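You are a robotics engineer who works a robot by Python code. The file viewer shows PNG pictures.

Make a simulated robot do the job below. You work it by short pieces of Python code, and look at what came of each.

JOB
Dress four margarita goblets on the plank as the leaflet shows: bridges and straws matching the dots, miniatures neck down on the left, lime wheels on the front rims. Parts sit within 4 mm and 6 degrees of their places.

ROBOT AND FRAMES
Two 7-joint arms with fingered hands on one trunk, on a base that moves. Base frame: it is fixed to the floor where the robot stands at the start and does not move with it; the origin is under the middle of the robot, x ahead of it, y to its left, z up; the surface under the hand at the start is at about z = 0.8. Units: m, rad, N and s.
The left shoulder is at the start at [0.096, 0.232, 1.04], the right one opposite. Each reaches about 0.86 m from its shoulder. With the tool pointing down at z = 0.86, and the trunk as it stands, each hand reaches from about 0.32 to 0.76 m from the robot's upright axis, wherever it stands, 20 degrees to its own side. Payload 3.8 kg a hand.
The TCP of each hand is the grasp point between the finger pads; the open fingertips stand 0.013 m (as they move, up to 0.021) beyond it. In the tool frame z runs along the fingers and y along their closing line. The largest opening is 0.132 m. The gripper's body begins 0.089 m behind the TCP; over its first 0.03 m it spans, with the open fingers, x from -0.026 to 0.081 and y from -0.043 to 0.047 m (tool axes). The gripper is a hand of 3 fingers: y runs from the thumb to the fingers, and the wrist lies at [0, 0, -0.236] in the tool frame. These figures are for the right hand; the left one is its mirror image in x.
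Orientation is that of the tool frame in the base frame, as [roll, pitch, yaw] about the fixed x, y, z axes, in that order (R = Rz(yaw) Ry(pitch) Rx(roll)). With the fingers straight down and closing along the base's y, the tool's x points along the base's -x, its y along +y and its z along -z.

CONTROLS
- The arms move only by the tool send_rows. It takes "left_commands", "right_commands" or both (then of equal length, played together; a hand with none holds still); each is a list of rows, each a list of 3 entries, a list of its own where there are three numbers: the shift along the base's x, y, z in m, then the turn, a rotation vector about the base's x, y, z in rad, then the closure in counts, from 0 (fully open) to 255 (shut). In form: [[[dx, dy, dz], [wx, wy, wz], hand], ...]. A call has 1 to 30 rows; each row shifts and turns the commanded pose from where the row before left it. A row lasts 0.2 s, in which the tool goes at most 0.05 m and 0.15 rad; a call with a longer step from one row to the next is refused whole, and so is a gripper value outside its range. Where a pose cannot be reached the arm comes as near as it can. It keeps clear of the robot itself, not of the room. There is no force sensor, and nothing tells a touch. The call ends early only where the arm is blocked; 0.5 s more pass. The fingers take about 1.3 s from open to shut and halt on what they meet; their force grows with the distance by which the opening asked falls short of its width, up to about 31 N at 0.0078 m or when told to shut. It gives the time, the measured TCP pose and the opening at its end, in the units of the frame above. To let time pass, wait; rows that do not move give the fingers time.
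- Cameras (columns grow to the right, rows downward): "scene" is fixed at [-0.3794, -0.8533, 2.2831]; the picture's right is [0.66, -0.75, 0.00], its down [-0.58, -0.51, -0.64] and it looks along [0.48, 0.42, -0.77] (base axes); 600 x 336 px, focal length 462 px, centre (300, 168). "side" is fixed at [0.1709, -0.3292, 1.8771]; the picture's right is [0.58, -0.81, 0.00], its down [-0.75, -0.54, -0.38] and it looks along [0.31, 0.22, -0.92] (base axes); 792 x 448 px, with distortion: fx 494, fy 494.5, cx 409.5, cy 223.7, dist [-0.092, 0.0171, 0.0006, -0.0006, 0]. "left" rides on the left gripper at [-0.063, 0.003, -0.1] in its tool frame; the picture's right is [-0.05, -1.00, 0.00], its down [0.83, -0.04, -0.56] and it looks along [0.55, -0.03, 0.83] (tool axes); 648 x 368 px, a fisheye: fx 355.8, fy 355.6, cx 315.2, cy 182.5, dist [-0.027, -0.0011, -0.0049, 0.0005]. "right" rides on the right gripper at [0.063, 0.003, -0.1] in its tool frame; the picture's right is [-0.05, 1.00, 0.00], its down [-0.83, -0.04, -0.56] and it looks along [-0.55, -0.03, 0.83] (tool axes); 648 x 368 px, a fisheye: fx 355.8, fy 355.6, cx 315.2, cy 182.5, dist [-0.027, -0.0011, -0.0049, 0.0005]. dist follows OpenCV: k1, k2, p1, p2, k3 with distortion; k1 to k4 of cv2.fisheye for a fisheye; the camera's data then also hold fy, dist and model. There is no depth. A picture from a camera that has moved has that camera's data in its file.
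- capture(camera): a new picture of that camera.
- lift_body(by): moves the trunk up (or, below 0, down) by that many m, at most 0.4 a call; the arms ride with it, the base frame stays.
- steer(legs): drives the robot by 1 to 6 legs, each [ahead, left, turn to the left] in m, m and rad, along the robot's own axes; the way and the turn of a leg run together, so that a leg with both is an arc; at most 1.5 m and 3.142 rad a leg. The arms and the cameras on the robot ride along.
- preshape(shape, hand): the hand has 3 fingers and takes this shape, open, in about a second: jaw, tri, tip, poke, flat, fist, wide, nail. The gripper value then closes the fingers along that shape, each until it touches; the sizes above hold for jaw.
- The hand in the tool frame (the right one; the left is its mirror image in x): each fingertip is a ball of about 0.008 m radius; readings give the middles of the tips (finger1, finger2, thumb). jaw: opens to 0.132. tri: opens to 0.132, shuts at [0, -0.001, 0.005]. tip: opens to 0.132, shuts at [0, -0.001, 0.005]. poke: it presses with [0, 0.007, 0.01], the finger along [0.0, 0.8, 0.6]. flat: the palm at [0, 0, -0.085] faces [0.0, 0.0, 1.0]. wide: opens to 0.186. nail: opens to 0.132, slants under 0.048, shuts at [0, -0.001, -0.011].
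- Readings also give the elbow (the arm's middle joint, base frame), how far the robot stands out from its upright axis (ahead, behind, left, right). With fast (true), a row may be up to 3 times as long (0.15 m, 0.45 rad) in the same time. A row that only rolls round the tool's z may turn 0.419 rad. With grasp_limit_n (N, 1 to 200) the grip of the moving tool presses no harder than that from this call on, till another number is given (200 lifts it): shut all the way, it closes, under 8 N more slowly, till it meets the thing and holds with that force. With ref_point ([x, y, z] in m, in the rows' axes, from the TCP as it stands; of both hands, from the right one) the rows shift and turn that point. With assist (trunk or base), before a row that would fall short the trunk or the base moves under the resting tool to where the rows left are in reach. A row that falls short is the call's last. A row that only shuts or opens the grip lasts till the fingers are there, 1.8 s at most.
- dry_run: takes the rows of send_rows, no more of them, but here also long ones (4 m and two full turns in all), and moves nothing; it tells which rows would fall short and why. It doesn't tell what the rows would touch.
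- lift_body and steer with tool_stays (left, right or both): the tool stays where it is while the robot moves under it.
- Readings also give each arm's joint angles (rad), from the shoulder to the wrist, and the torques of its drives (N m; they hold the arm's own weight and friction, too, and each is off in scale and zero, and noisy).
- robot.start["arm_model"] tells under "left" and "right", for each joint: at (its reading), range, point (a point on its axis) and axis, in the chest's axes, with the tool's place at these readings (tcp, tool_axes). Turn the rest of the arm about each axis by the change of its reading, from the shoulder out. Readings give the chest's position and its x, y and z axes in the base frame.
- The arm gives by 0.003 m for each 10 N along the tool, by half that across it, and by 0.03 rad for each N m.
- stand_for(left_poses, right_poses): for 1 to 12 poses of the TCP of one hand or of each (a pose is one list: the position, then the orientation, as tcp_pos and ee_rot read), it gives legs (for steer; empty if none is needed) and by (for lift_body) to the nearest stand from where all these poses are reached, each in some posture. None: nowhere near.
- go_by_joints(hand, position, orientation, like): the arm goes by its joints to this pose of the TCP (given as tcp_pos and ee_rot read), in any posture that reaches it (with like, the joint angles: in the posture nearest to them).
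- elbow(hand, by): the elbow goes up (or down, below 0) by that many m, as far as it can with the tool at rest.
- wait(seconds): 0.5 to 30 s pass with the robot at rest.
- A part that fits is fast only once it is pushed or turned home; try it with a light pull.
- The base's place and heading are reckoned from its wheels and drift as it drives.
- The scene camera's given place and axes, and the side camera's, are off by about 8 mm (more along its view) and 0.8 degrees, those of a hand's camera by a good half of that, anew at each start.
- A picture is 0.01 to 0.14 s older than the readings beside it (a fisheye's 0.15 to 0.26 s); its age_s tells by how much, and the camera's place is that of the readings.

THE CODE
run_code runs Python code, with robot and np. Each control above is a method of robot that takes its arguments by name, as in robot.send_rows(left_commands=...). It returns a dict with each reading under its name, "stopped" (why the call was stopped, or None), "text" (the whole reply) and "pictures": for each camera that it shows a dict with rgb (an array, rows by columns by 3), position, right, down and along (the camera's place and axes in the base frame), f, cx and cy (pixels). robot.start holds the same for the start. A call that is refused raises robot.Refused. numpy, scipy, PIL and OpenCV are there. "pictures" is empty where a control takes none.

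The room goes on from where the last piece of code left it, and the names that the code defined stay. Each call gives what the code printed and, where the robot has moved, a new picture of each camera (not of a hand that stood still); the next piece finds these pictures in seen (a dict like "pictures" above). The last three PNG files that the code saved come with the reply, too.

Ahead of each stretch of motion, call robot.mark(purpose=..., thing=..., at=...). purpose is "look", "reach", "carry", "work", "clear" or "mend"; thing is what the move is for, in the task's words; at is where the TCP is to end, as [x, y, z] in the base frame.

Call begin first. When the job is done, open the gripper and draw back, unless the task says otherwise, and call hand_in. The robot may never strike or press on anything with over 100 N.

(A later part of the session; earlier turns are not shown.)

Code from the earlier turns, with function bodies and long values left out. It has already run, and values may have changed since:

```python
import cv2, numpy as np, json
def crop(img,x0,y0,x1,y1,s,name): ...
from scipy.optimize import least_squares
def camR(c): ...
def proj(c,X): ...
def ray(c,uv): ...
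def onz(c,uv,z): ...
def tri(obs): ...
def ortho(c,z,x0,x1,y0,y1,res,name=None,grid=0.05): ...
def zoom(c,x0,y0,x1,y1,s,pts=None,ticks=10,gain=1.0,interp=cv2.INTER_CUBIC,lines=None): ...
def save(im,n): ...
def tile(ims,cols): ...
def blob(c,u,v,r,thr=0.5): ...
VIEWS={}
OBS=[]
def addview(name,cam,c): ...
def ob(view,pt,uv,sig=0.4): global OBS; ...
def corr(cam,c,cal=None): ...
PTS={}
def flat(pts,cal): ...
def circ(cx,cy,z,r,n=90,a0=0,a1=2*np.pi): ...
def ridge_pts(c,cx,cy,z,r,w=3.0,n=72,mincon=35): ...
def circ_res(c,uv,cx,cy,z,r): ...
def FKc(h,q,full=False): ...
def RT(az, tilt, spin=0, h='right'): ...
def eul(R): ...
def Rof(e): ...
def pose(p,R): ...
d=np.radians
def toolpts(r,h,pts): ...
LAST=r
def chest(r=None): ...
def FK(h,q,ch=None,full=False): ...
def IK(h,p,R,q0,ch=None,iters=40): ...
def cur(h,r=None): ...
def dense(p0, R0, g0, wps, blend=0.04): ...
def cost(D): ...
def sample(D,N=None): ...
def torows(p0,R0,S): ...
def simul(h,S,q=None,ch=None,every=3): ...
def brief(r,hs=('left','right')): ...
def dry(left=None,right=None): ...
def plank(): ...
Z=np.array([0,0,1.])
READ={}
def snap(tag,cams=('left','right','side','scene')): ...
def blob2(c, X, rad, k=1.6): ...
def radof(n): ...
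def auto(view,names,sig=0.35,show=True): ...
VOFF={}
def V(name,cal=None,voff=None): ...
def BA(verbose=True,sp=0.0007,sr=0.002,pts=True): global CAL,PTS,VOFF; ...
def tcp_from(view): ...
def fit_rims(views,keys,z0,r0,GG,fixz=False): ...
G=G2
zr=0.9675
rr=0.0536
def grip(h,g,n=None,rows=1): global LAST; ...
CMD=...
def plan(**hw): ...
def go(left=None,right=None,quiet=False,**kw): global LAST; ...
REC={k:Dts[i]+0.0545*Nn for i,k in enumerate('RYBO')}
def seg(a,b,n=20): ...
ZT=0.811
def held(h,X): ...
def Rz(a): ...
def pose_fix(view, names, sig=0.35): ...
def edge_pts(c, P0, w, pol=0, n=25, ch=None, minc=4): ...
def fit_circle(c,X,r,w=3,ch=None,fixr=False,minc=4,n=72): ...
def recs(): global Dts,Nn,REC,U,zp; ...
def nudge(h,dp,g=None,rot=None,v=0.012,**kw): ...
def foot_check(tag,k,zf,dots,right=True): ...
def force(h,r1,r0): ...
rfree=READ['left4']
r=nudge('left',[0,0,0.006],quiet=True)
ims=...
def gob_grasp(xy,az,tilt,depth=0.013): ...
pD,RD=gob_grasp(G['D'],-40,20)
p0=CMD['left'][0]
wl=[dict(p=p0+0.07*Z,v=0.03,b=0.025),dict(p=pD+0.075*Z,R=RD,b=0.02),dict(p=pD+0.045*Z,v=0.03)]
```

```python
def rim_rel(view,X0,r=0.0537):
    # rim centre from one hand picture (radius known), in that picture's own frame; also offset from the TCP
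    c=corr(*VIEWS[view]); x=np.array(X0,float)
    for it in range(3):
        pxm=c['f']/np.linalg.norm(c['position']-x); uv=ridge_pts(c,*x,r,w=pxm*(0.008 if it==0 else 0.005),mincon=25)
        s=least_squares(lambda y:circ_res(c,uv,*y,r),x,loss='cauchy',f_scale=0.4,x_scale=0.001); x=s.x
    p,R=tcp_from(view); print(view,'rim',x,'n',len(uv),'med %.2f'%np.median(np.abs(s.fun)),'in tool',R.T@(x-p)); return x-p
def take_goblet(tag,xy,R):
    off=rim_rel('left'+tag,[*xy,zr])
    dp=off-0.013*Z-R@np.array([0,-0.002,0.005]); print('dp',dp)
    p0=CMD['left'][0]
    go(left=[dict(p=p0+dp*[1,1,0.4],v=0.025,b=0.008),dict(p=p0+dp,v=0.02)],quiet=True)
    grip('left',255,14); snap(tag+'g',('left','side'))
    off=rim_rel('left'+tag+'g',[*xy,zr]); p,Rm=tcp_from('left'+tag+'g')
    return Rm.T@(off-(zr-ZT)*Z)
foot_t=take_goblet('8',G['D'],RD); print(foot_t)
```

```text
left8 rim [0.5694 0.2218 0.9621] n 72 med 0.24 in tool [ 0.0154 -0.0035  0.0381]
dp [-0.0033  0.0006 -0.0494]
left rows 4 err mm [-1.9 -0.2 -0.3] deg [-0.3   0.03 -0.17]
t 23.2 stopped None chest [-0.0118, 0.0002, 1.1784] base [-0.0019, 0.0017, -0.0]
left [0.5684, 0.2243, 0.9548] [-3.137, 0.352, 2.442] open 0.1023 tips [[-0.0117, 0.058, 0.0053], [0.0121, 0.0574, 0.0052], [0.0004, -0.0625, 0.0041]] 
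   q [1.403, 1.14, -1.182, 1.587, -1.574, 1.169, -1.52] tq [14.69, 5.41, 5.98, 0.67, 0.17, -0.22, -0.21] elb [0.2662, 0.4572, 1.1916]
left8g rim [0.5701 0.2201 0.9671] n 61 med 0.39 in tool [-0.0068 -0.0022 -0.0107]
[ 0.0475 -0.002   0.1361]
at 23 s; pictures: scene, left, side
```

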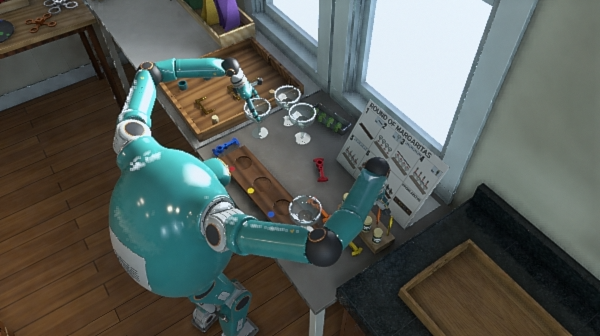

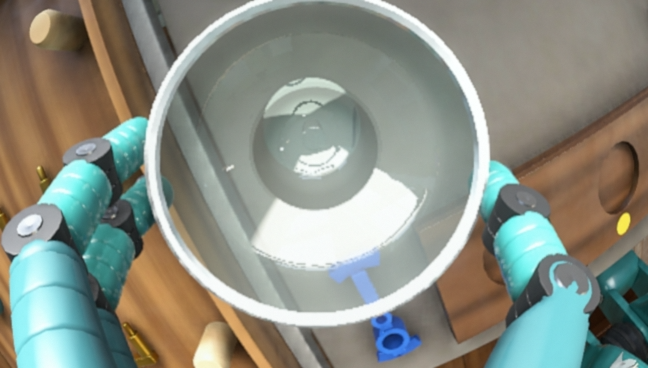

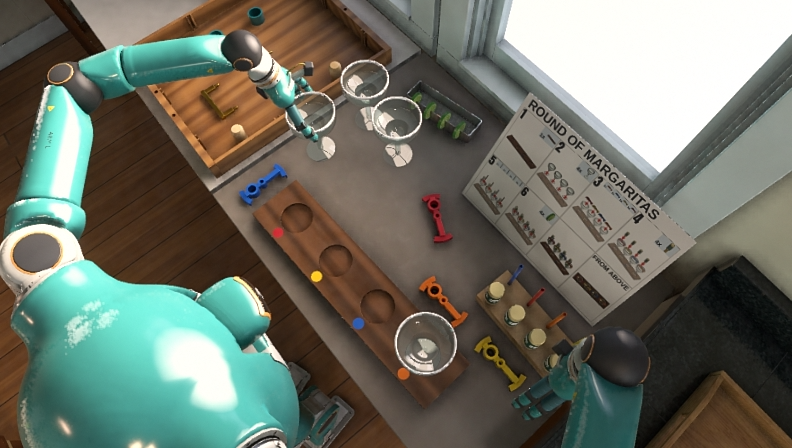

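```python
def carry_goblet(k,name,via=None,az=-70,tilt=20):
    RP=RT(d(az),d(tilt),0,'left'); pP=REC[k]+0.005*Z-RP@foot_t+np.array([0.0015,0,0]); p0=CMD['left'][0]; zc=p0[2]+0.055
    wl=[dict(p=[p0[0],p0[1],zc],v=0.03,b=0.025)]+([dict(p=[via[0],via[1],zc],v=0.04,b=0.05)] if via is not None else [])+[dict(p=[pP[0],pP[1],zc],R=RP,v=0.04,b=0.02),dict(p=pP,v=0.018)]
    robot.mark(purpose='carry',thing=name,at=[float(x) for x in pP-0.013*Z])
    go(left=wl)
def foot_check(tag,k,dots,zf=None):
    ims=[]; v='left'+tag
    auto(v,dots); pose_fix(v,None); p,R=cur('left'); ft=p+R@foot_t; c=V(v)
    f=fit_circle(c,[ft[0],ft[1],ft[2]+0.001],0.036,w=5,ch=[0.5,-0.3,-1.2],minc=2); print(v,f[:3],'foot-recess mm',np.round(1000*(f[0][:2]-REC[k][:2]),1),'pred',ft)
    u0,v0=proj(c,REC[k]); hw=66
    ims.append(zoom(c,u0-hw,v0-hw,u0+hw,v0+hw,7,gain=1.3)); ims.append(zoom(c,u0-hw,v0-hw,u0+hw,v0+hw,7,gain=1.3,pts=f[3],lines=[proj(c,circ(*REC[k],0.0373))]))
    save(tile(ims,2),'a.png'); return f[0][:2]-REC[k][:2]
carry_goblet('B','second goblet'); snap('9')
e=foot_check('9','B',['dB','dY','dO','dR','Rb','Ob'])
```

```text
left rows 15 err mm [-2.8 -0.3  1.8] deg [-0.26  0.4   0.07]
t 26.7 stopped None chest [-0.012, 0.0001, 1.1786] base [-0.0019, 0.0017, -0.0]
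left [0.3329, -0.1335, 0.982] [-3.133, 0.351, 1.924] open 0.1 tips [[-0.0117, 0.058, 0.0053], [0.0115, 0.0568, 0.0044], [0.0004, -0.0625, 0.0041]] 
   q [1.717, 0.449, -1.272, 1.93, -1.742, 1.274, -0.929] tq [14.58, 4.41, 6.56, 0.44, -0.35, -0.44, -0.23] elb [0.3521, 0.238, 1.2053]
left9 dB [365.5 165.3] pred [366.9 167.7] r 0.0098 
left9 dY [272.4 297.1] pred [270.  297.3] r 0.0118 
left9 dO none
left9 dR none
left9 Rb [36.2 69.7] pred [35.4 67.7] r 0.0093 
left9 Ob none
left9 off [ 0.0003  0.0013 -0.0012  0.001  -0.0026  0.0091] res [ 1.5  0.6 -0.7 -0.9 -0.3  0.1]
left9 (array([ 0.3317, -0.1362,  0.0362]), 68, np.float64(0.2159564506183011)) foot-recess mm [-1.3 -0.6] pred [ 0.3306 -0.1366  0.8379]
at 27 s; pictures: scene, left, side, a.png
```

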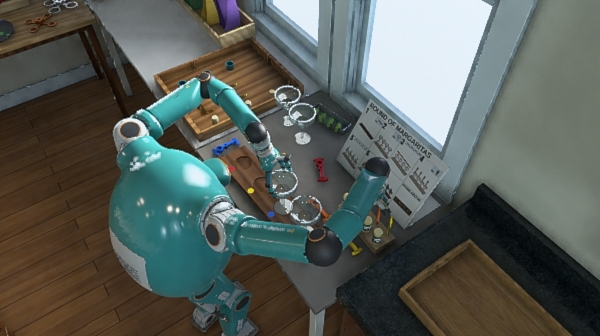

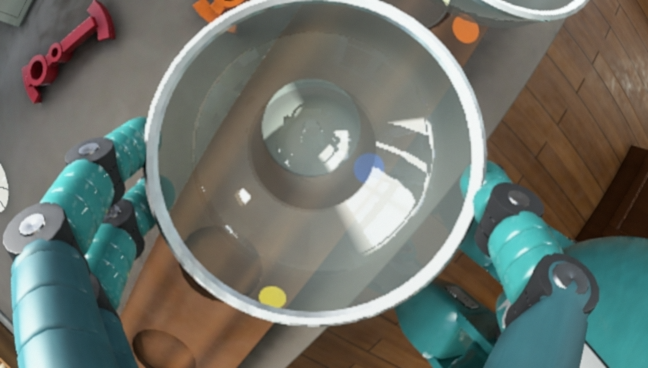

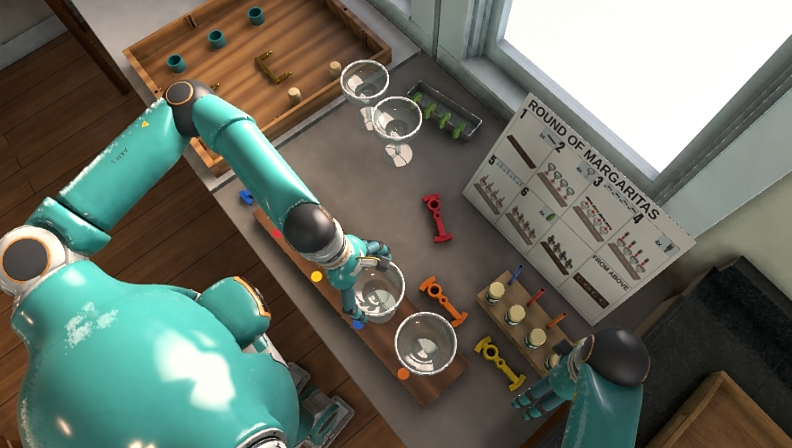

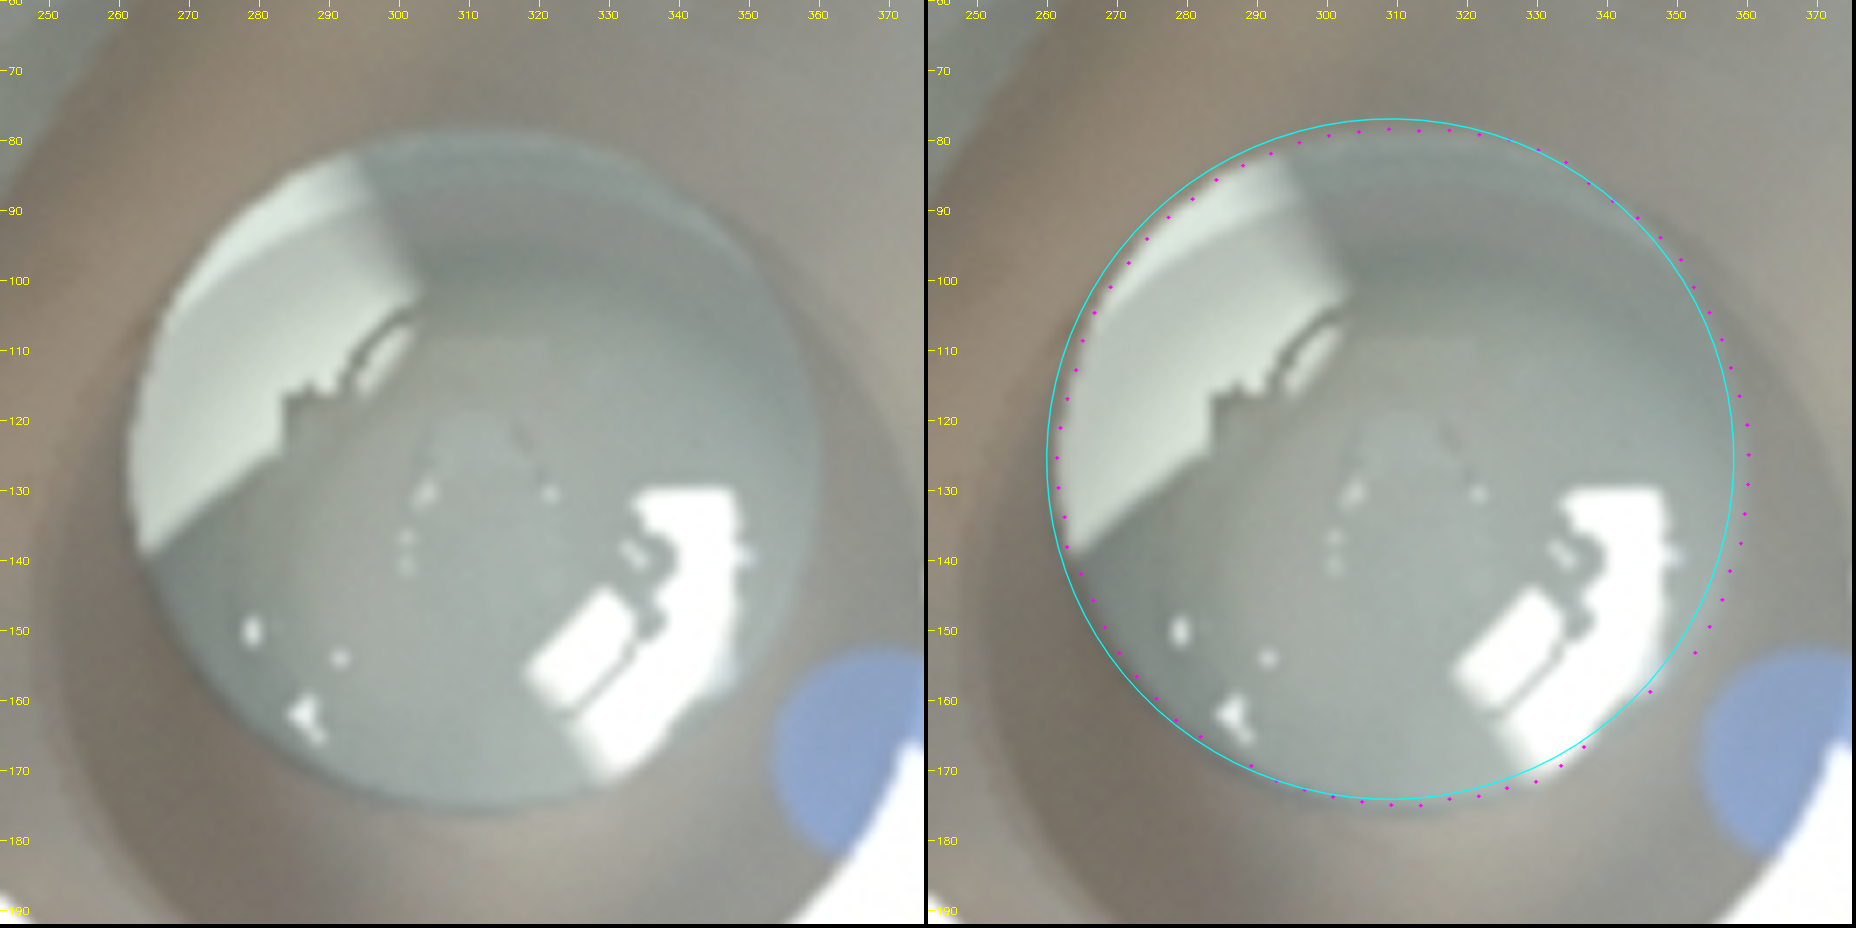

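```python
DCH={'dR':[-1,0.5,0.5],'dY':[-0.4,-0.6,1],'dB':[1,0,-1],'dO':[-1,0,1]}
def dots(view,names,sig=0.3):
    global OBS
    c=V(view)
    for n in names:
        OBS=[o for o in OBS if not(o[0]==view and o[1]==n)]
        try:
            x,m,md,uv=fit_circle(c,PTS[n],0.0122,w=4.5,ch=DCH[n],fixr=True,minc=4,n=36)
            good=(np.abs(circ_res(c,uv,x[0],x[1],PTS[n][2],0.0122))<0.7).sum()
        except Exception as ex: print(view,n,'none'); continue
        p=proj(c,[x[0],x[1],PTS[n][2]]); print(view,n,np.round(p,1),'pred',np.round(proj(c,PTS[n]),1),good,'%.2f'%md,'' if good>=18 else 'REJ')
        if good>=18: ob(view,n,p,sig)
for v,n in [('left3',['dO','dB']),('left4',['dO','dB']),('left5',['dO','dB']),('right3',['dO','dB','dY']),('left8',['dY'])]: dots(v,n)
OBS=[o for o in OBS if o[0] not in('right4','right5','left4','left5','left9')]
def foot_check(tag,k,dn):
    ims=[]; v='left'+tag; VOFF.pop(v,None)
    dots(v,dn); pose_fix(v,None); p,R=cur('left'); ft=p+R@foot_t; c=V(v)
    f=fit_circle(c,[ft[0],ft[1],ft[2]+0.001],0.036,w=5,ch=[0.5,-0.3,-1.2],minc=2); print(v,f[:3],'foot-recess mm',np.round(1000*(f[0][:2]-REC[k][:2]),1),'pred',ft)
    u0,v0=proj(c,REC[k]); hw=66
    ims.append(zoom(c,u0-hw,v0-hw,u0+hw,v0+hw,7,gain=1.3)); ims.append(zoom(c,u0-hw,v0-hw,u0+hw,v0+hw,7,gain=1.3,pts=f[3],lines=[proj(c,circ(*REC[k],0.0373)),proj(c,circ(*PTS['d'+k],0.0122))]))
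    save(tile(ims,2),'a.png'); return f[0][:2]-REC[k][:2]
e=foot_check('9','B',['dB','dY','dO'])
```

```text
left3 dO [366.7 162.7] pred [366.3 162.2] 30 0.14 
left3 dB [272.3 290.4] pred [272.2 290.5] 23 0.23 
left4 dO [370.5 163.4] pred [370.  162.8] 28 0.15 
left4 dB [274.7 292.7] pred [274.6 292.1] 22 0.10 
left5 dO [375.2 168.2] pred [376.1 166.3] 27 0.23 
left5 dB [276.5 300.1] pred [276.5 298.1] 18 0.08 
right3 dO [467.5 191.9] pred [467.6 191.7] 36 0.05 
right3 dB [452.3 269.9] pred [452.9 269.8] 19 0.11 
right3 dY [439.3 322.4] pred [439.9 322.3] 36 0.20 
left8 dY [593.9 211. ] pred [594.5 211. ] 36 0.16 
left9 dB [368.6 168.1] pred [366.9 167.7] 27 0.17 
left9 dY [271.9 297.5] pred [270.  297.3] 27 0.13 
left9 dO [465.5  28.2] pred [464.4  28.5] 29 0.15 
left9 off [-0.0006 -0.0002 -0.     -0.0001 -0.0027  0.0024] res [-0.1 -0.3 -0.   0.1  0.1  0.2]
left9 (array([ 0.3332, -0.1366,  0.0359]), 68, np.float64(0.2257183276543529)) foot-recess mm [ 0.2 -1. ] pred [ 0.3306 -0.1366  0.8379]
at 27 s; pictures: a.png
```

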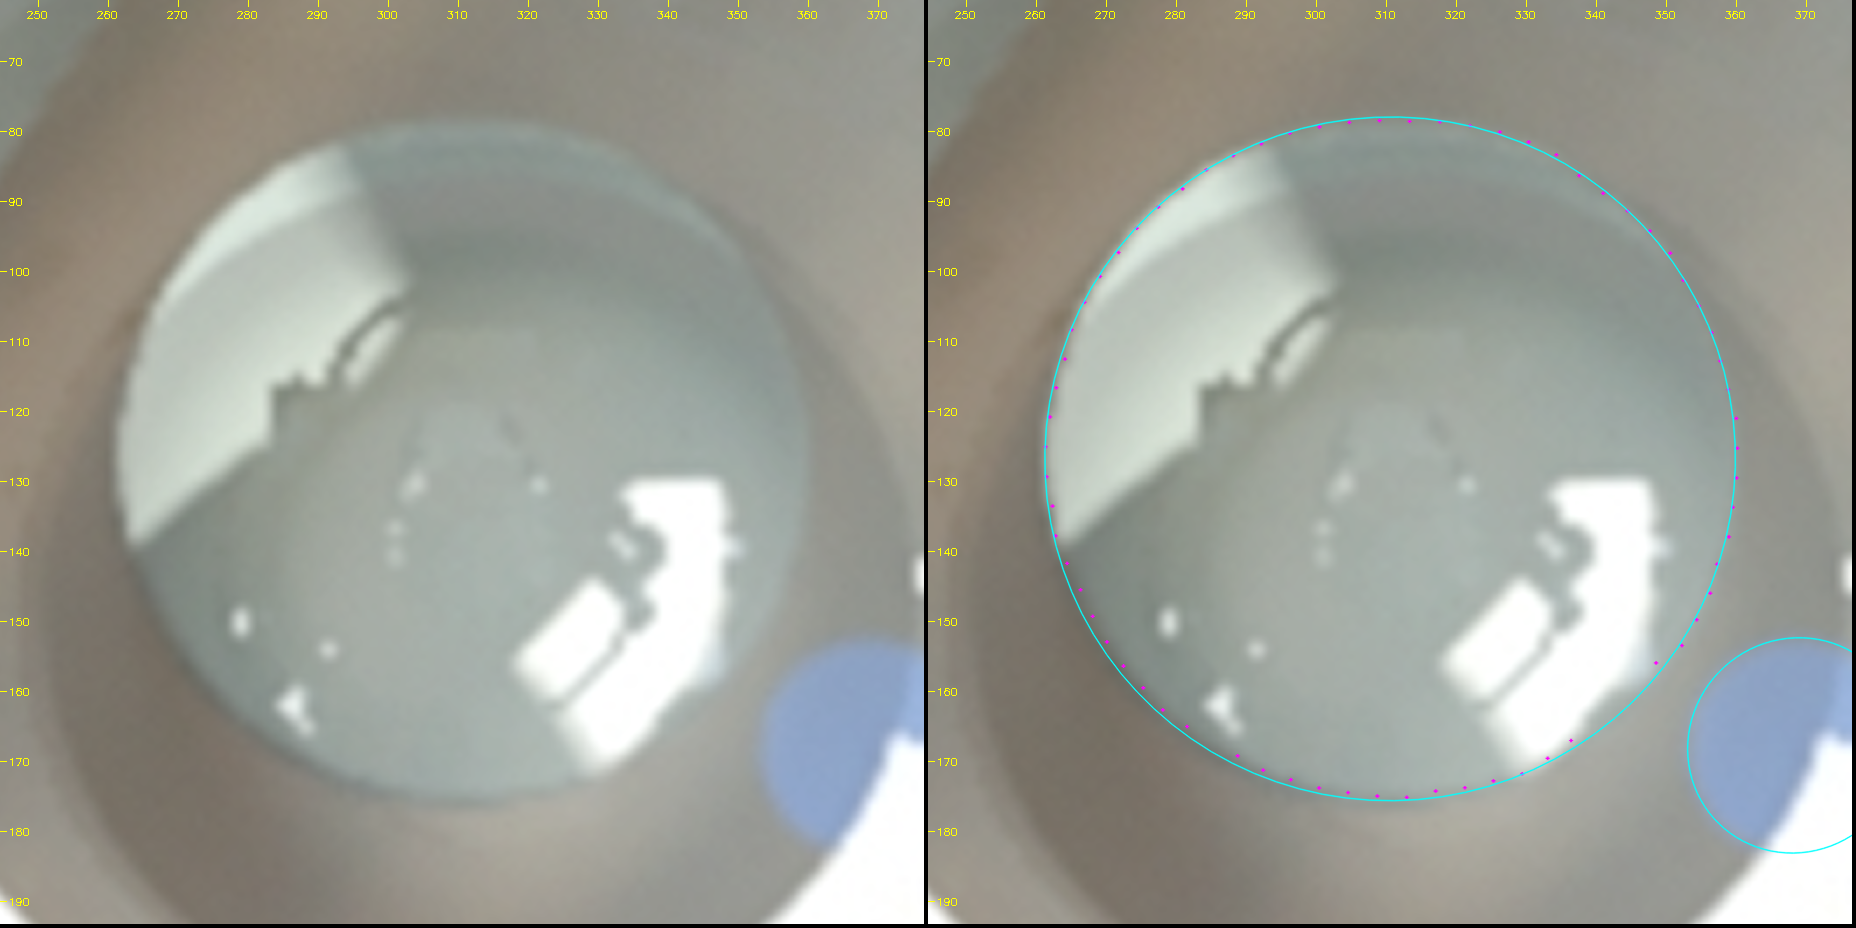

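```python
def seat_goblet(tag,k,dxy,dn):
    rfree=LAST; p,R=cur('left'); ft=p+R@foot_t; dz=ft[2]-0.8238; p0=CMD['left'][0]
    r=go(left=[dict(p=p0+[dxy[0],dxy[1],-0.004],v=0.005,b=0.001),dict(p=p0+[dxy[0],dxy[1],-dz],v=0.005)],quiet=True); snap(tag,('left','side'))
    print('F',force('left',r,rfree),'foot z',(cur('left')[0]+cur('left')[1]@foot_t)[2])
    foot_check(tag,k,dn)
seat_goblet('10','B',(-0.0006,0.0004),['dB','dY','dO'])
```

```text
left rows 4 err mm [-2.7 -1.3  6.7] deg [-0.65 -0.03  0.11]
F [ 0.8  3.7 15.2] foot z 0.8287179673008179
left10 dB [370.2 173. ] pred [369.  172.7] 24 0.22 
left10 dY [271.3 304.7] pred [268.9 305.5] 24 0.21 
left10 dO [468.8  29.4] pred [469.6  28.7] 28 0.17 
left10 off [-0.0006 -0.0001 -0.0025  0.0002 -0.002   0.0046] res [-0.2 -0.3 -0.1  0.2  0.3  0.1]
left10 (array([ 0.3338, -0.1383,  0.0367]), 69, np.float64(0.16138794708071527)) foot-recess mm [ 0.8 -2.6] pred [ 0.3312 -0.1382  0.8287]
at 28 s; pictures: scene, left, side, a.png
```

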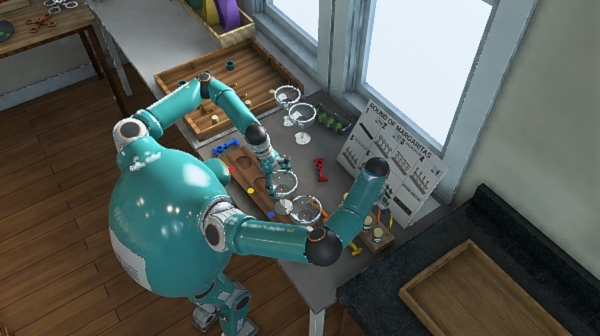

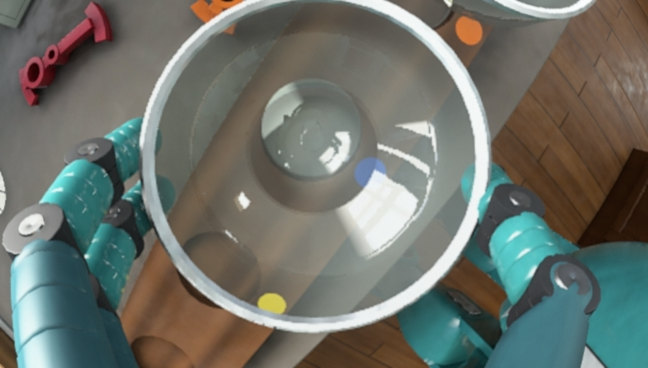

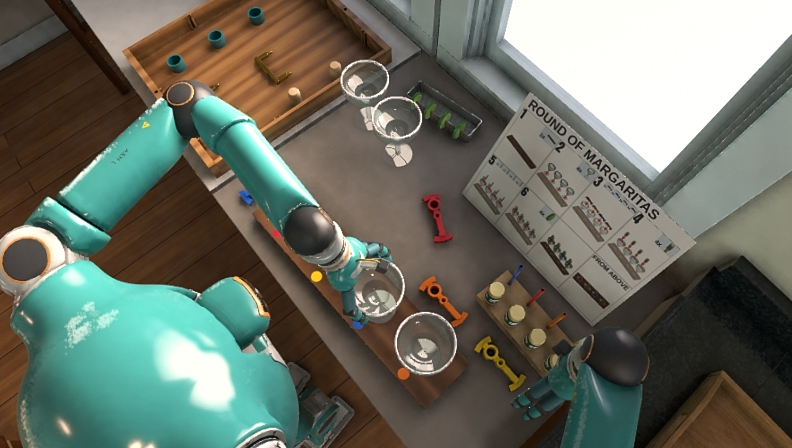

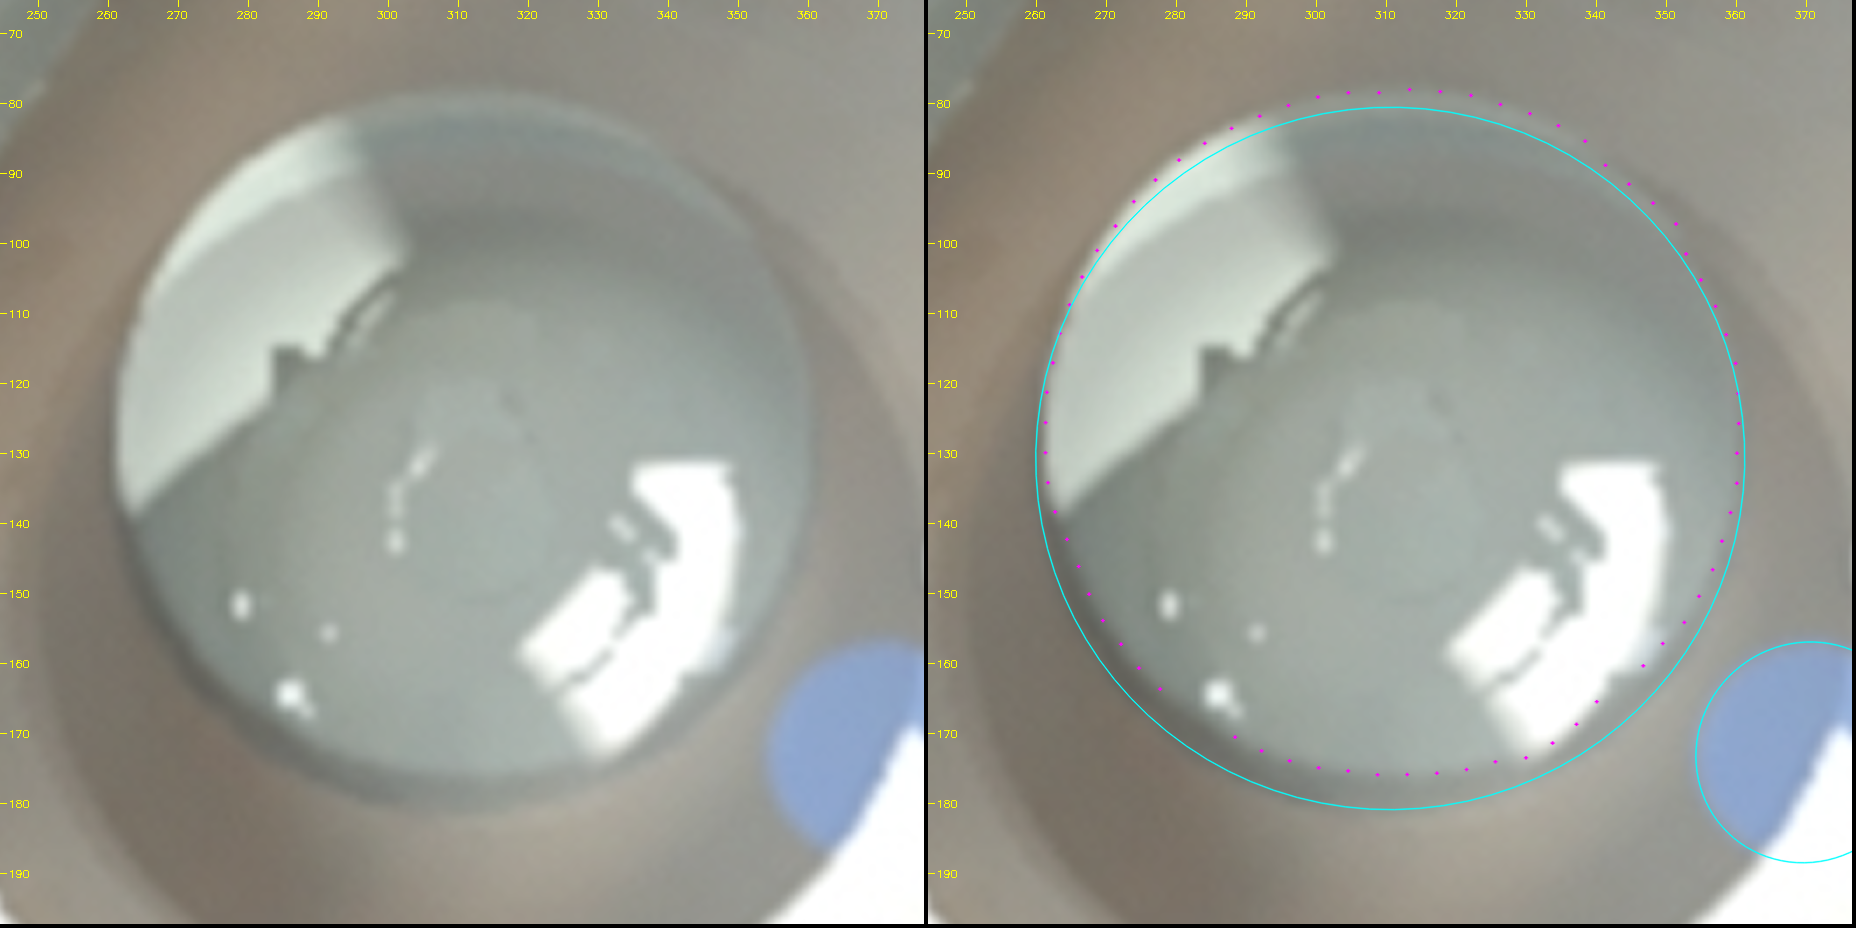

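```python
robot.mark(purpose='mend',thing='second goblet',at=[float(x) for x in CMD['left'][0]+[-0.0005,0.002,0]])
p0=CMD['left'][0]
r=go(left=[dict(p=p0+[0,0.0005,0.0075],v=0.008,b=0.001),dict(p=p0+[-0.0005,0.002,0.008],v=0.005)],quiet=True); snap('11',('left',))
print('F',force('left',r,READ['left9']))
e=foot_check('11','B',['dB','dY','dO'])
```

```text
left rows 2 err mm [-2.7 -1.5 -0.4] deg [-0.28  0.28 -0.06]
F [ 0.3 -0.8 -0.8]
left11 dB [371.1 168.8] pred [369.5 166.7] 33 0.15 
left11 dY [271.5 302.2] pred [269.8 300. ] 36 0.10 
left11 dO [470.4  24.8] pred [469.3  23.8] 36 0.08 
left11 off [-0.0005 -0.001   0.0005  0.002  -0.0024  0.0031] res [-0.1 -0.2 -0.   0.   0.1  0.2]
left11 (array([ 0.3334, -0.1382,  0.0366]), 68, np.float64(0.18249258933211057)) foot-recess mm [ 0.5 -2.6] pred [ 0.3299 -0.1355  0.8296]
at 29 s; pictures: scene, left, side, a.png
```

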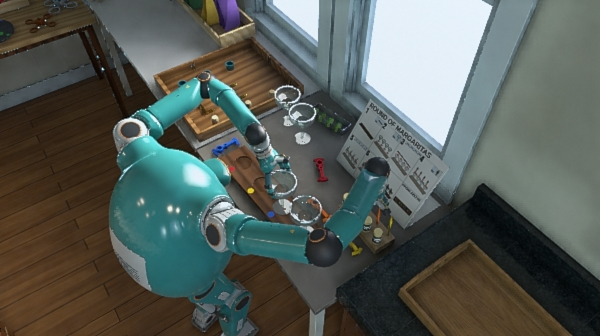

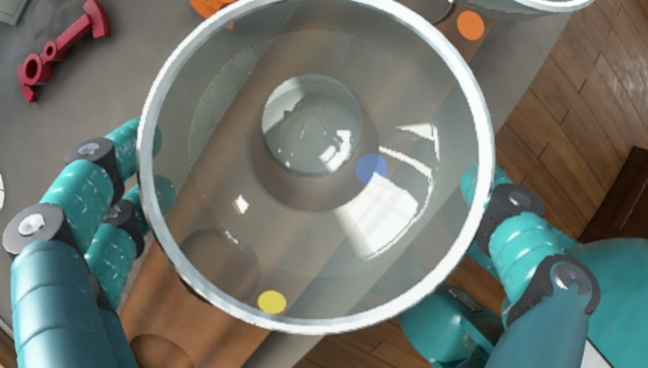

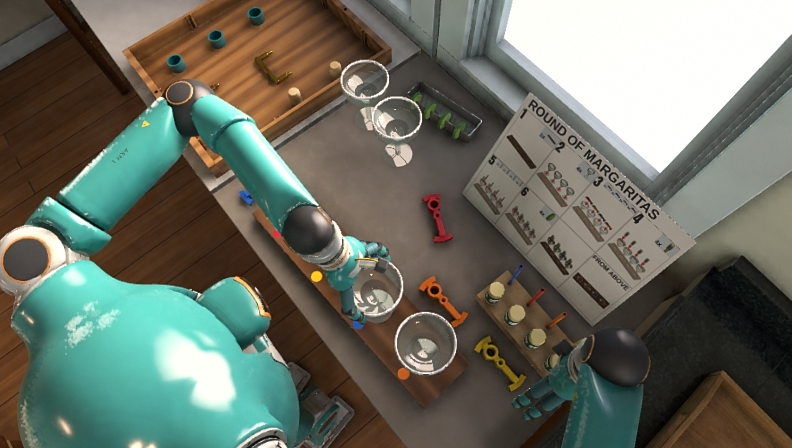

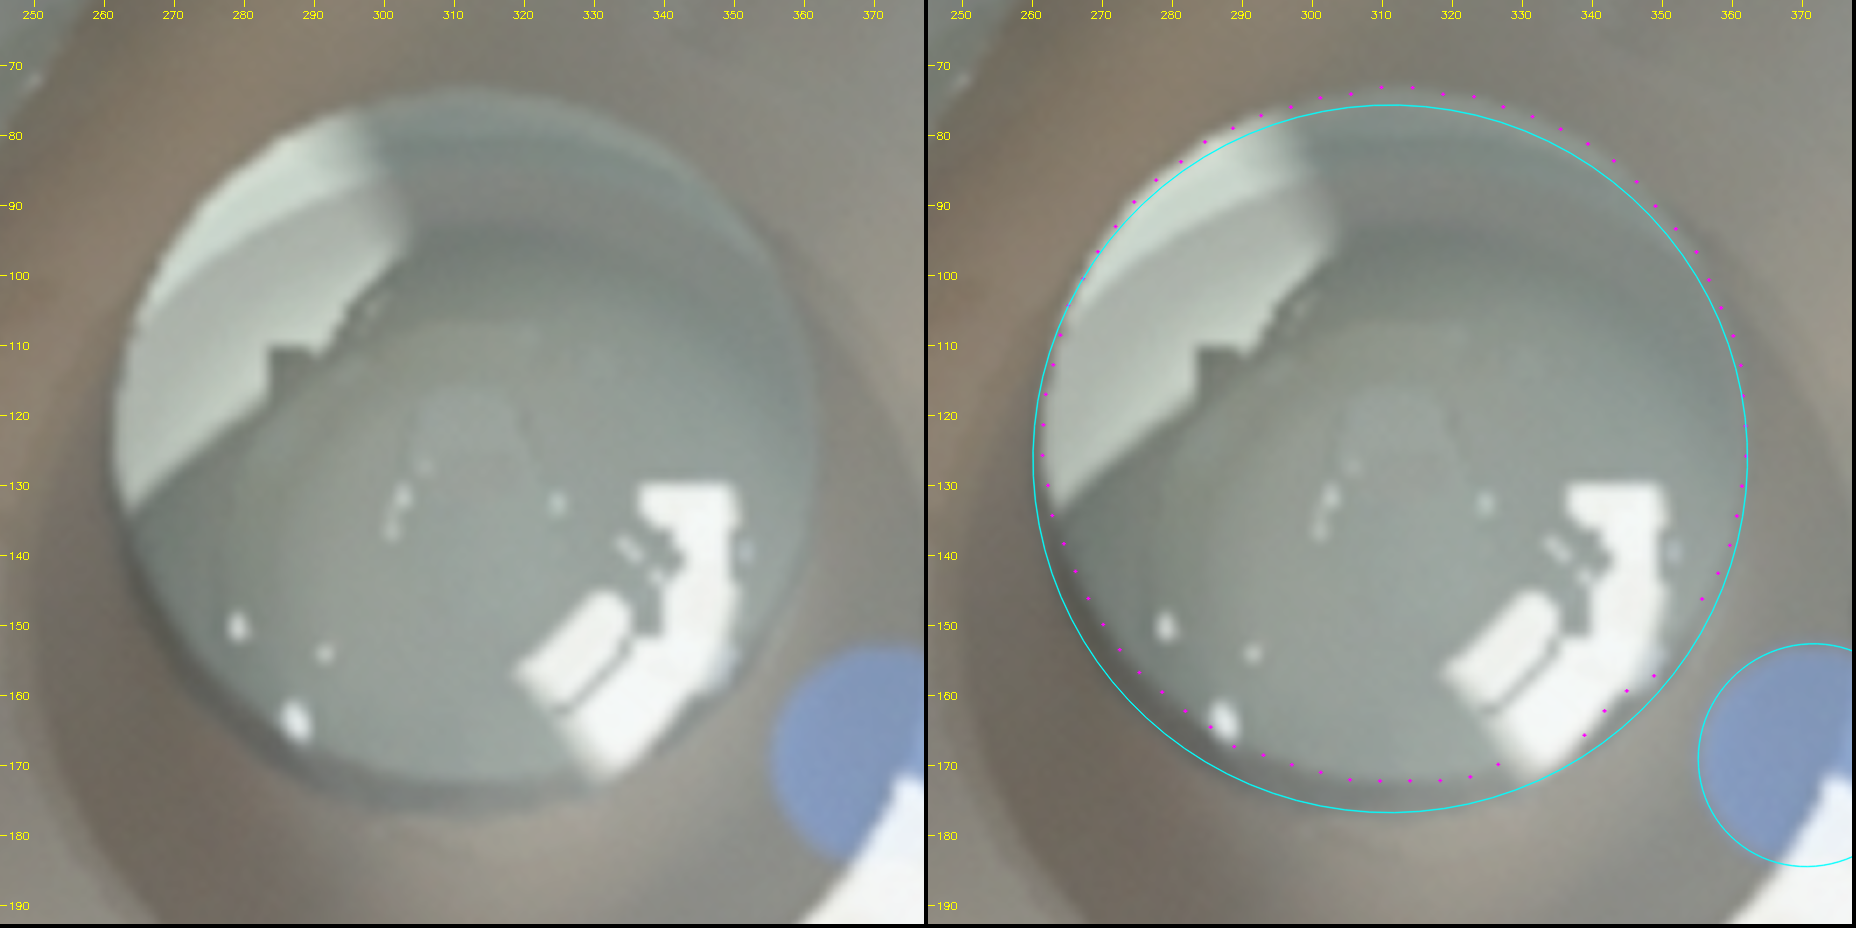

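```python
p0=CMD['left'][0]
r=go(left=[dict(p=p0+[0,0.0005,0.002],v=0.004,b=0.0005),dict(p=p0+[-0.0004,0.003,0.002],v=0.004)],quiet=True); snap('12',('left',))
print('F',force('left',r,READ['left9']))
foot_t=foot_t-cur('left')[1].T@(-0.0035*Z)
e=foot_check('12','B',['dB','dY','dO'])
```

```text
left rows 2 err mm [-1.9 -0.  -1.3] deg [-0.28  0.28 -0.06]
F [0.1 0.2 0.7]
left12 dB [372.2 164.6] pred [371.1 161.7] 34 0.12 
left12 dY [273. 298.] pred [271.5 294.9] 36 0.08 
left12 dO [470.5  22.3] pred [469.5  21.2] 36 0.06 
left12 off [-0.0002 -0.0016  0.001   0.0024 -0.0024  0.0042] res [ 0.1 -0.3 -0.1 -0.  -0.   0.2]
left12 (array([ 0.3325, -0.1322,  0.0363]), 71, np.float64(0.19365846473023832)) foot-recess mm [-0.4  3.4] pred [ 0.3303 -0.131   0.8342]
at 29 s; pictures: scene, side, a.png
```

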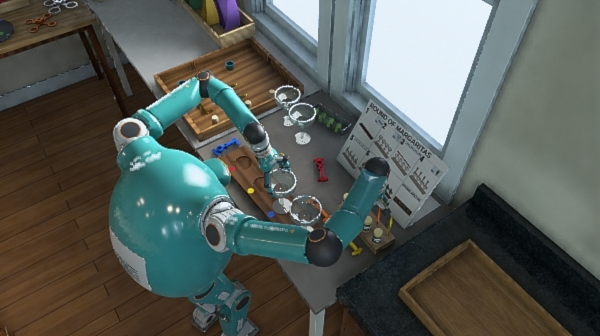

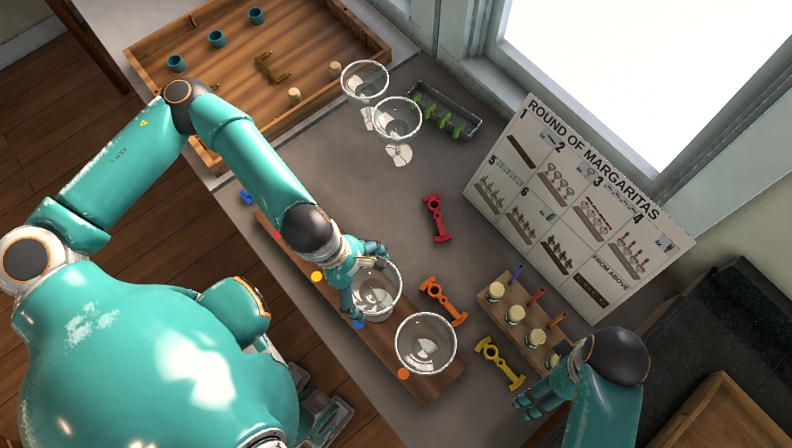

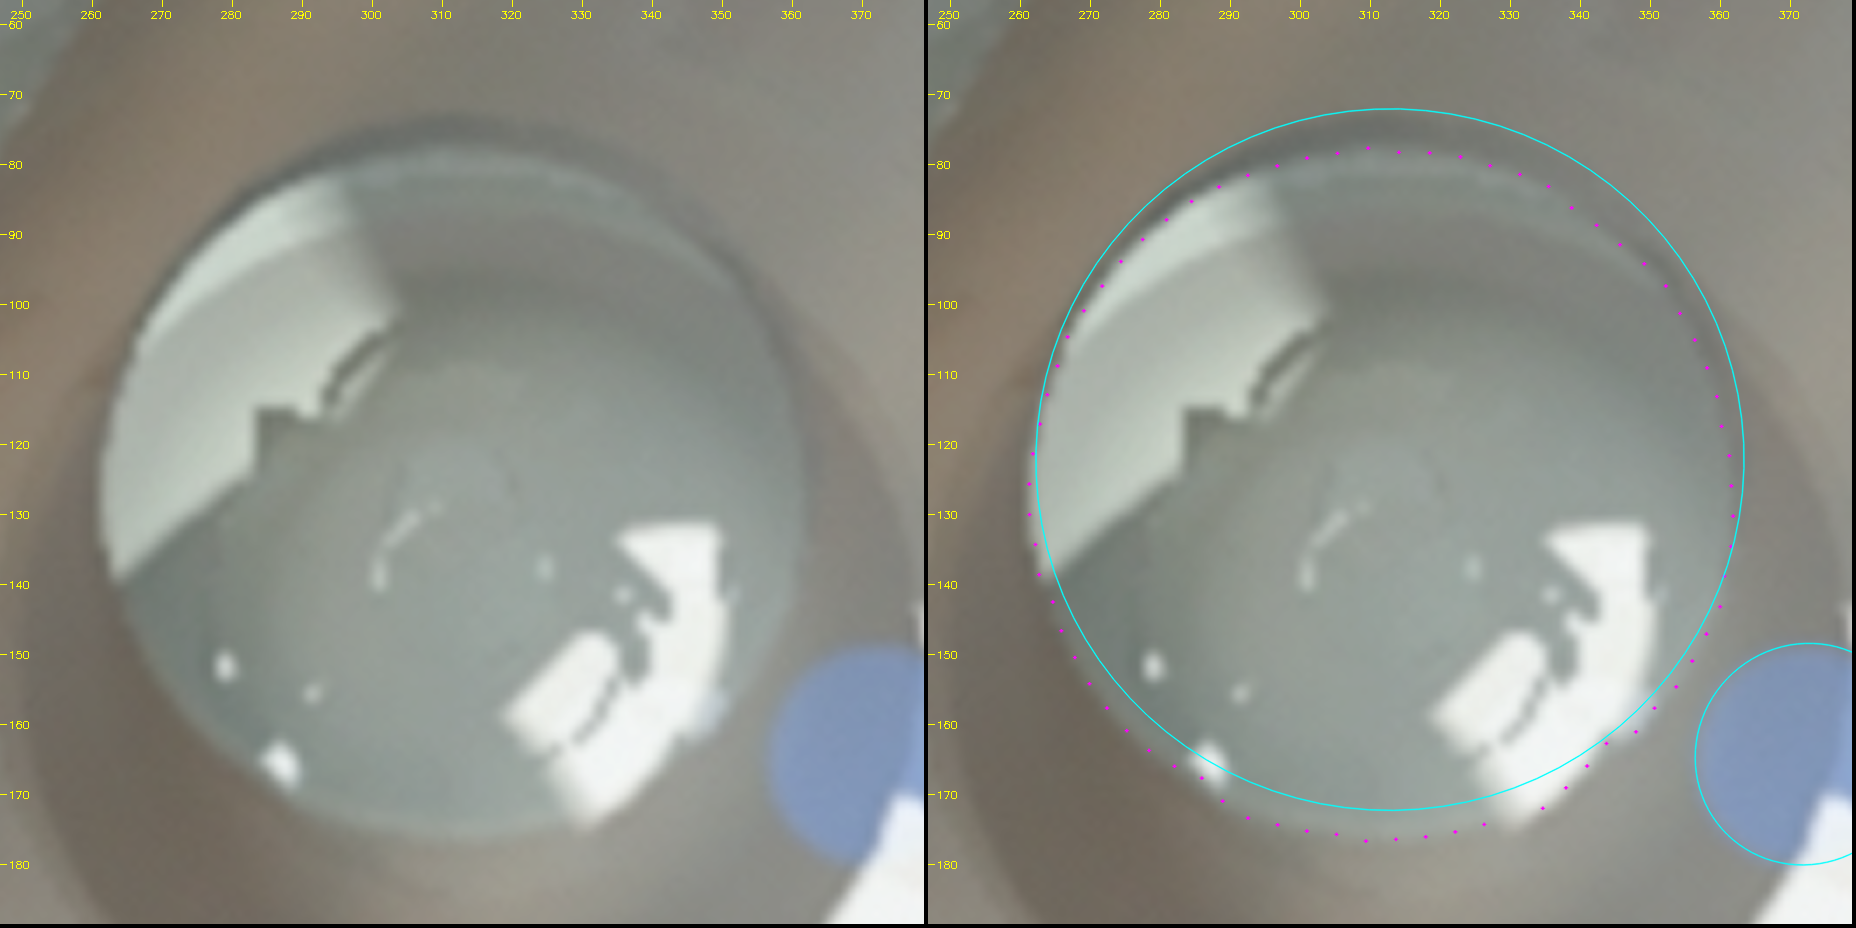

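```python
r=nudge('left',[0.0004,-0.0034,0],quiet=True); snap('13',('left',))
e=foot_check('13','B',['dB','dY','dO'])
```

```text
left rows 1 err mm [-1.8 -0.5  0.1] deg [-0.17  0.31 -0.01]
left13 dB [372.3 165.3] pred [370.1 167.2] 34 0.21 
left13 dY [272.8 298.7] pred [271.2 299.6] 36 0.06 
left13 dO [470.6  22.8] pred [469.   25.2] 36 0.07 
left13 off [-0.0008  0.0009  0.0012 -0.0015 -0.0022  0.0022] res [-0.2  0.   0.1 -0.1  0.1  0.1]
left13 (array([ 0.3327, -0.1331,  0.036 ]), 69, np.float64(0.1744173840140324)) foot-recess mm [-0.3  2.5] pred [ 0.3307 -0.1346  0.8356]
at 30 s; pictures: scene, left, side, a.png
```

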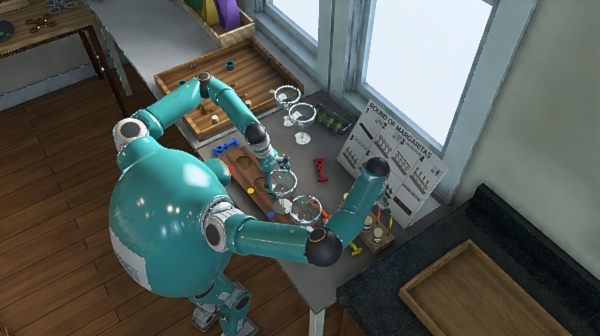

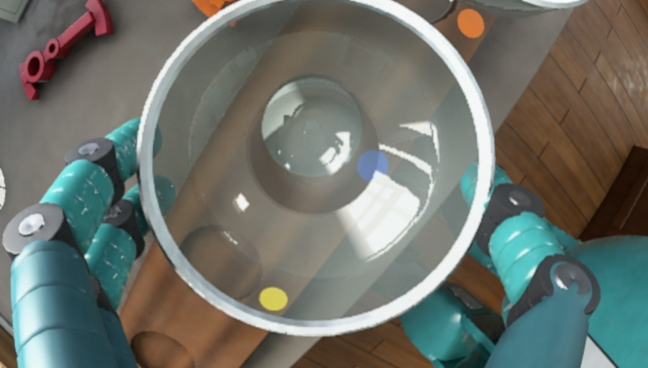

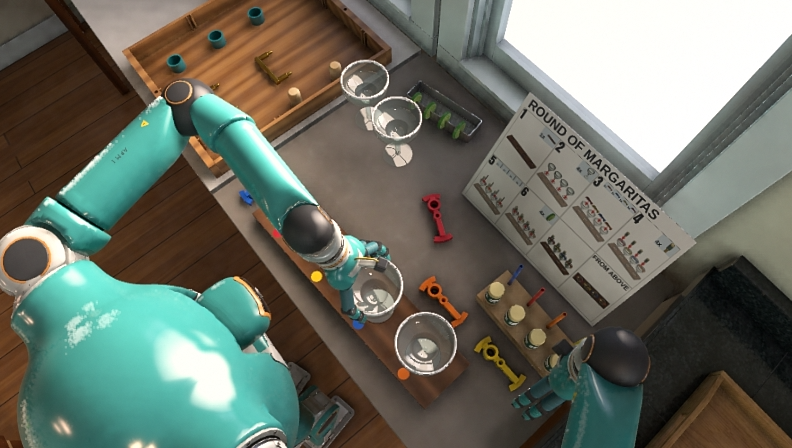

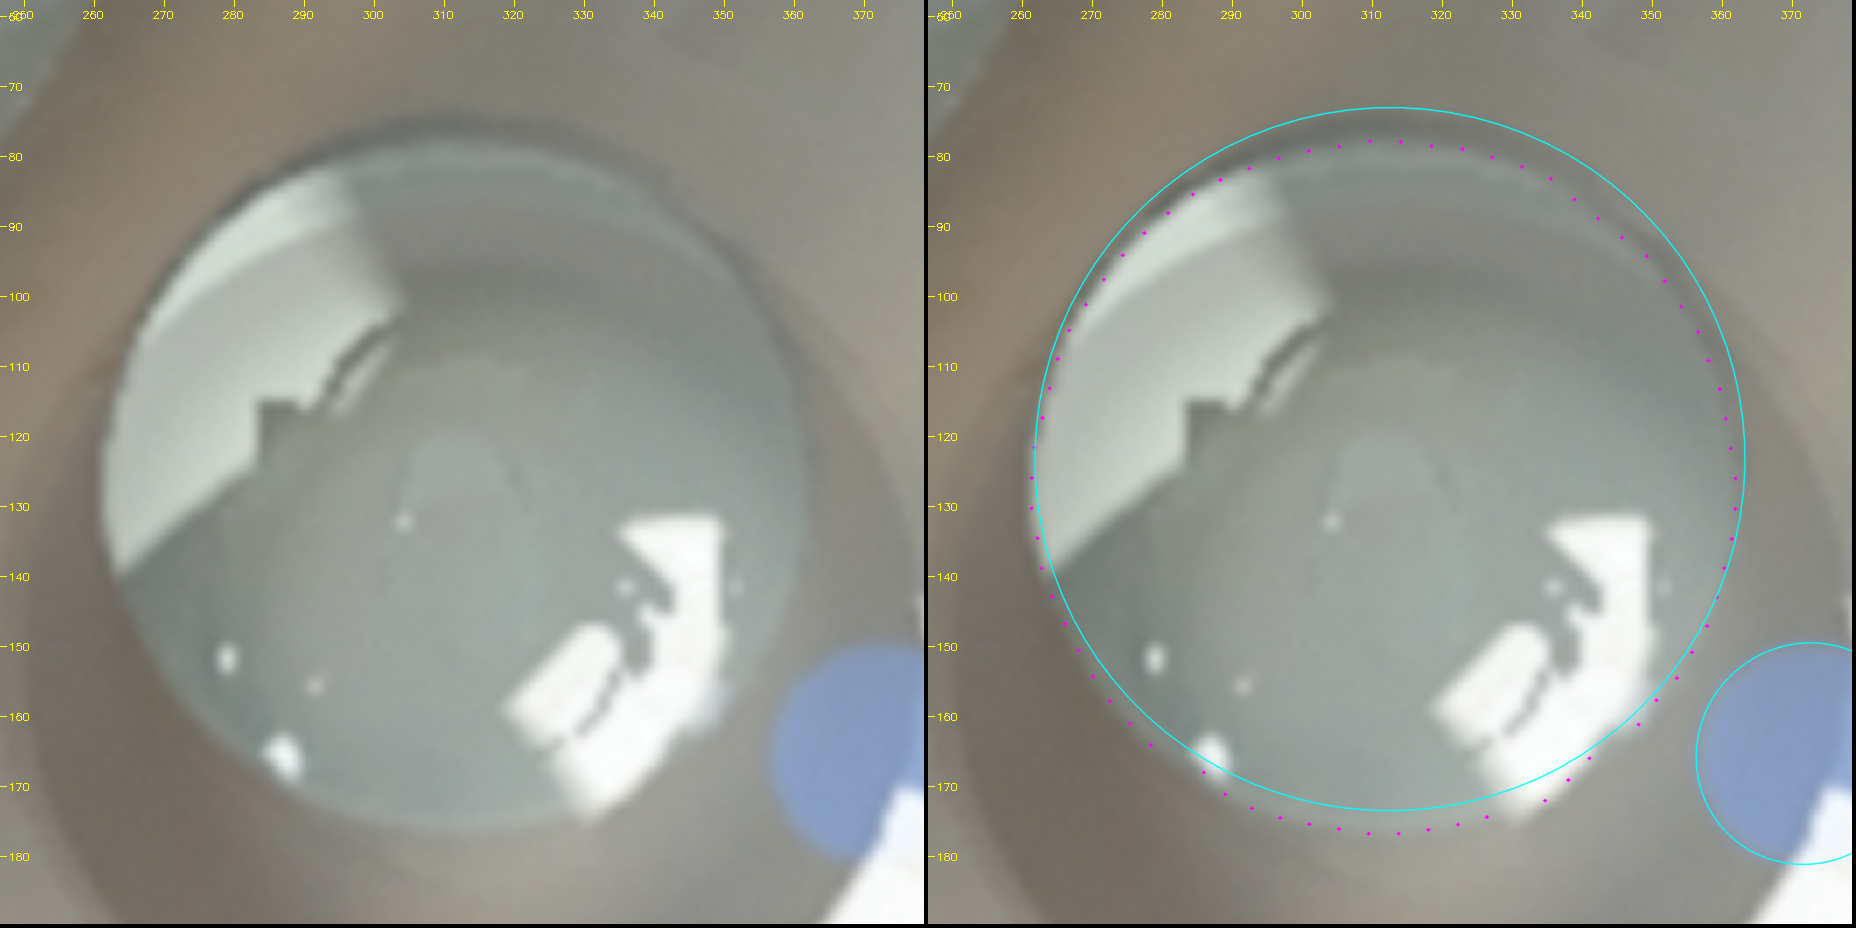

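```python
r=robot.wait(seconds=0.5); LAST=r; brief(r,['left']); snap('14',('left',))
e=foot_check('14','B',['dB','dY','dO'])
for v in ['left9','left10','left11','left12','left13','left14']: print(v,READ[v]['left_joint angles'],READ[v]['left_joint torques'])
```

```text
t 30.5 stopped None chest [-0.0113, -0.0006, 1.1789] base [-0.0019, 0.0017, -0.0]
left [0.333, -0.1315, 0.9763] [-3.137, 0.351, 1.923] open 0.0989 tips [[-0.0117, 0.058, 0.0053], [0.0115, 0.0568, 0.0044], [0.0004, -0.0625, 0.0041]] 
   q [1.723, 0.457, -1.293, 1.943, -1.751, 1.255, -0.918] tq [13.98, 4.17, 7.03, 0.4, -0.22, -0.4, -0.16] elb [0.3578, 0.2403, 1.2067]
left14 dB [370.9 167.9] pred [370.4 167.2] 32 0.16 
left14 dY [271.9 300.5] pred [271.4 299.6] 36 0.11 
left14 dO [469.4  25. ] pred [469.3  25.3] 34 0.09 
left14 off [ 0.     -0.0004  0.0006  0.0007 -0.0009  0.0028] res [-0.1 -0.2 -0.   0.   0.1  0.2]
left14 (array([ 0.3326, -0.1356,  0.036 ]), 70, np.float64(0.23175124158520388)) foot-recess mm [-0.4  0.1] pred [ 0.3312 -0.1344  0.8357]
left9 [1.717, 0.449, -1.272, 1.93, -1.742, 1.274, -0.929] [14.58, 4.41, 6.56, 0.44, -0.35, -0.44, -0.23]
left10 [1.717, 0.449, -1.299, 1.936, -1.765, 1.246, -0.915] [9.48, 1.98, 1.51, 0.82, 0.31, -0.31, -0.07]
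left11 [1.719, 0.457, -1.297, 1.946, -1.756, 1.251, -0.915] [15.05, 4.03, 6.69, 0.59, -0.31, -0.3, -0.03]
left12 [1.721, 0.466, -1.293, 1.953, -1.751, 1.255, -0.916] [14.3, 3.79, 6.57, 0.19, -0.26, -0.39, -0.16]
left13 [1.723, 0.457, -1.293, 1.943, -1.749, 1.255, -0.918] [15.27, 3.96, 6.63, 0.68, -0.22, -0.34, -0.13]
left14 [1.723, 0.457, -1.293, 1.943, -1.751, 1.255, -0.918] [13.98, 4.17, 7.03, 0.4, -0.22, -0.4, -0.16]
at 31 s; pictures: scene, side, a.png
```

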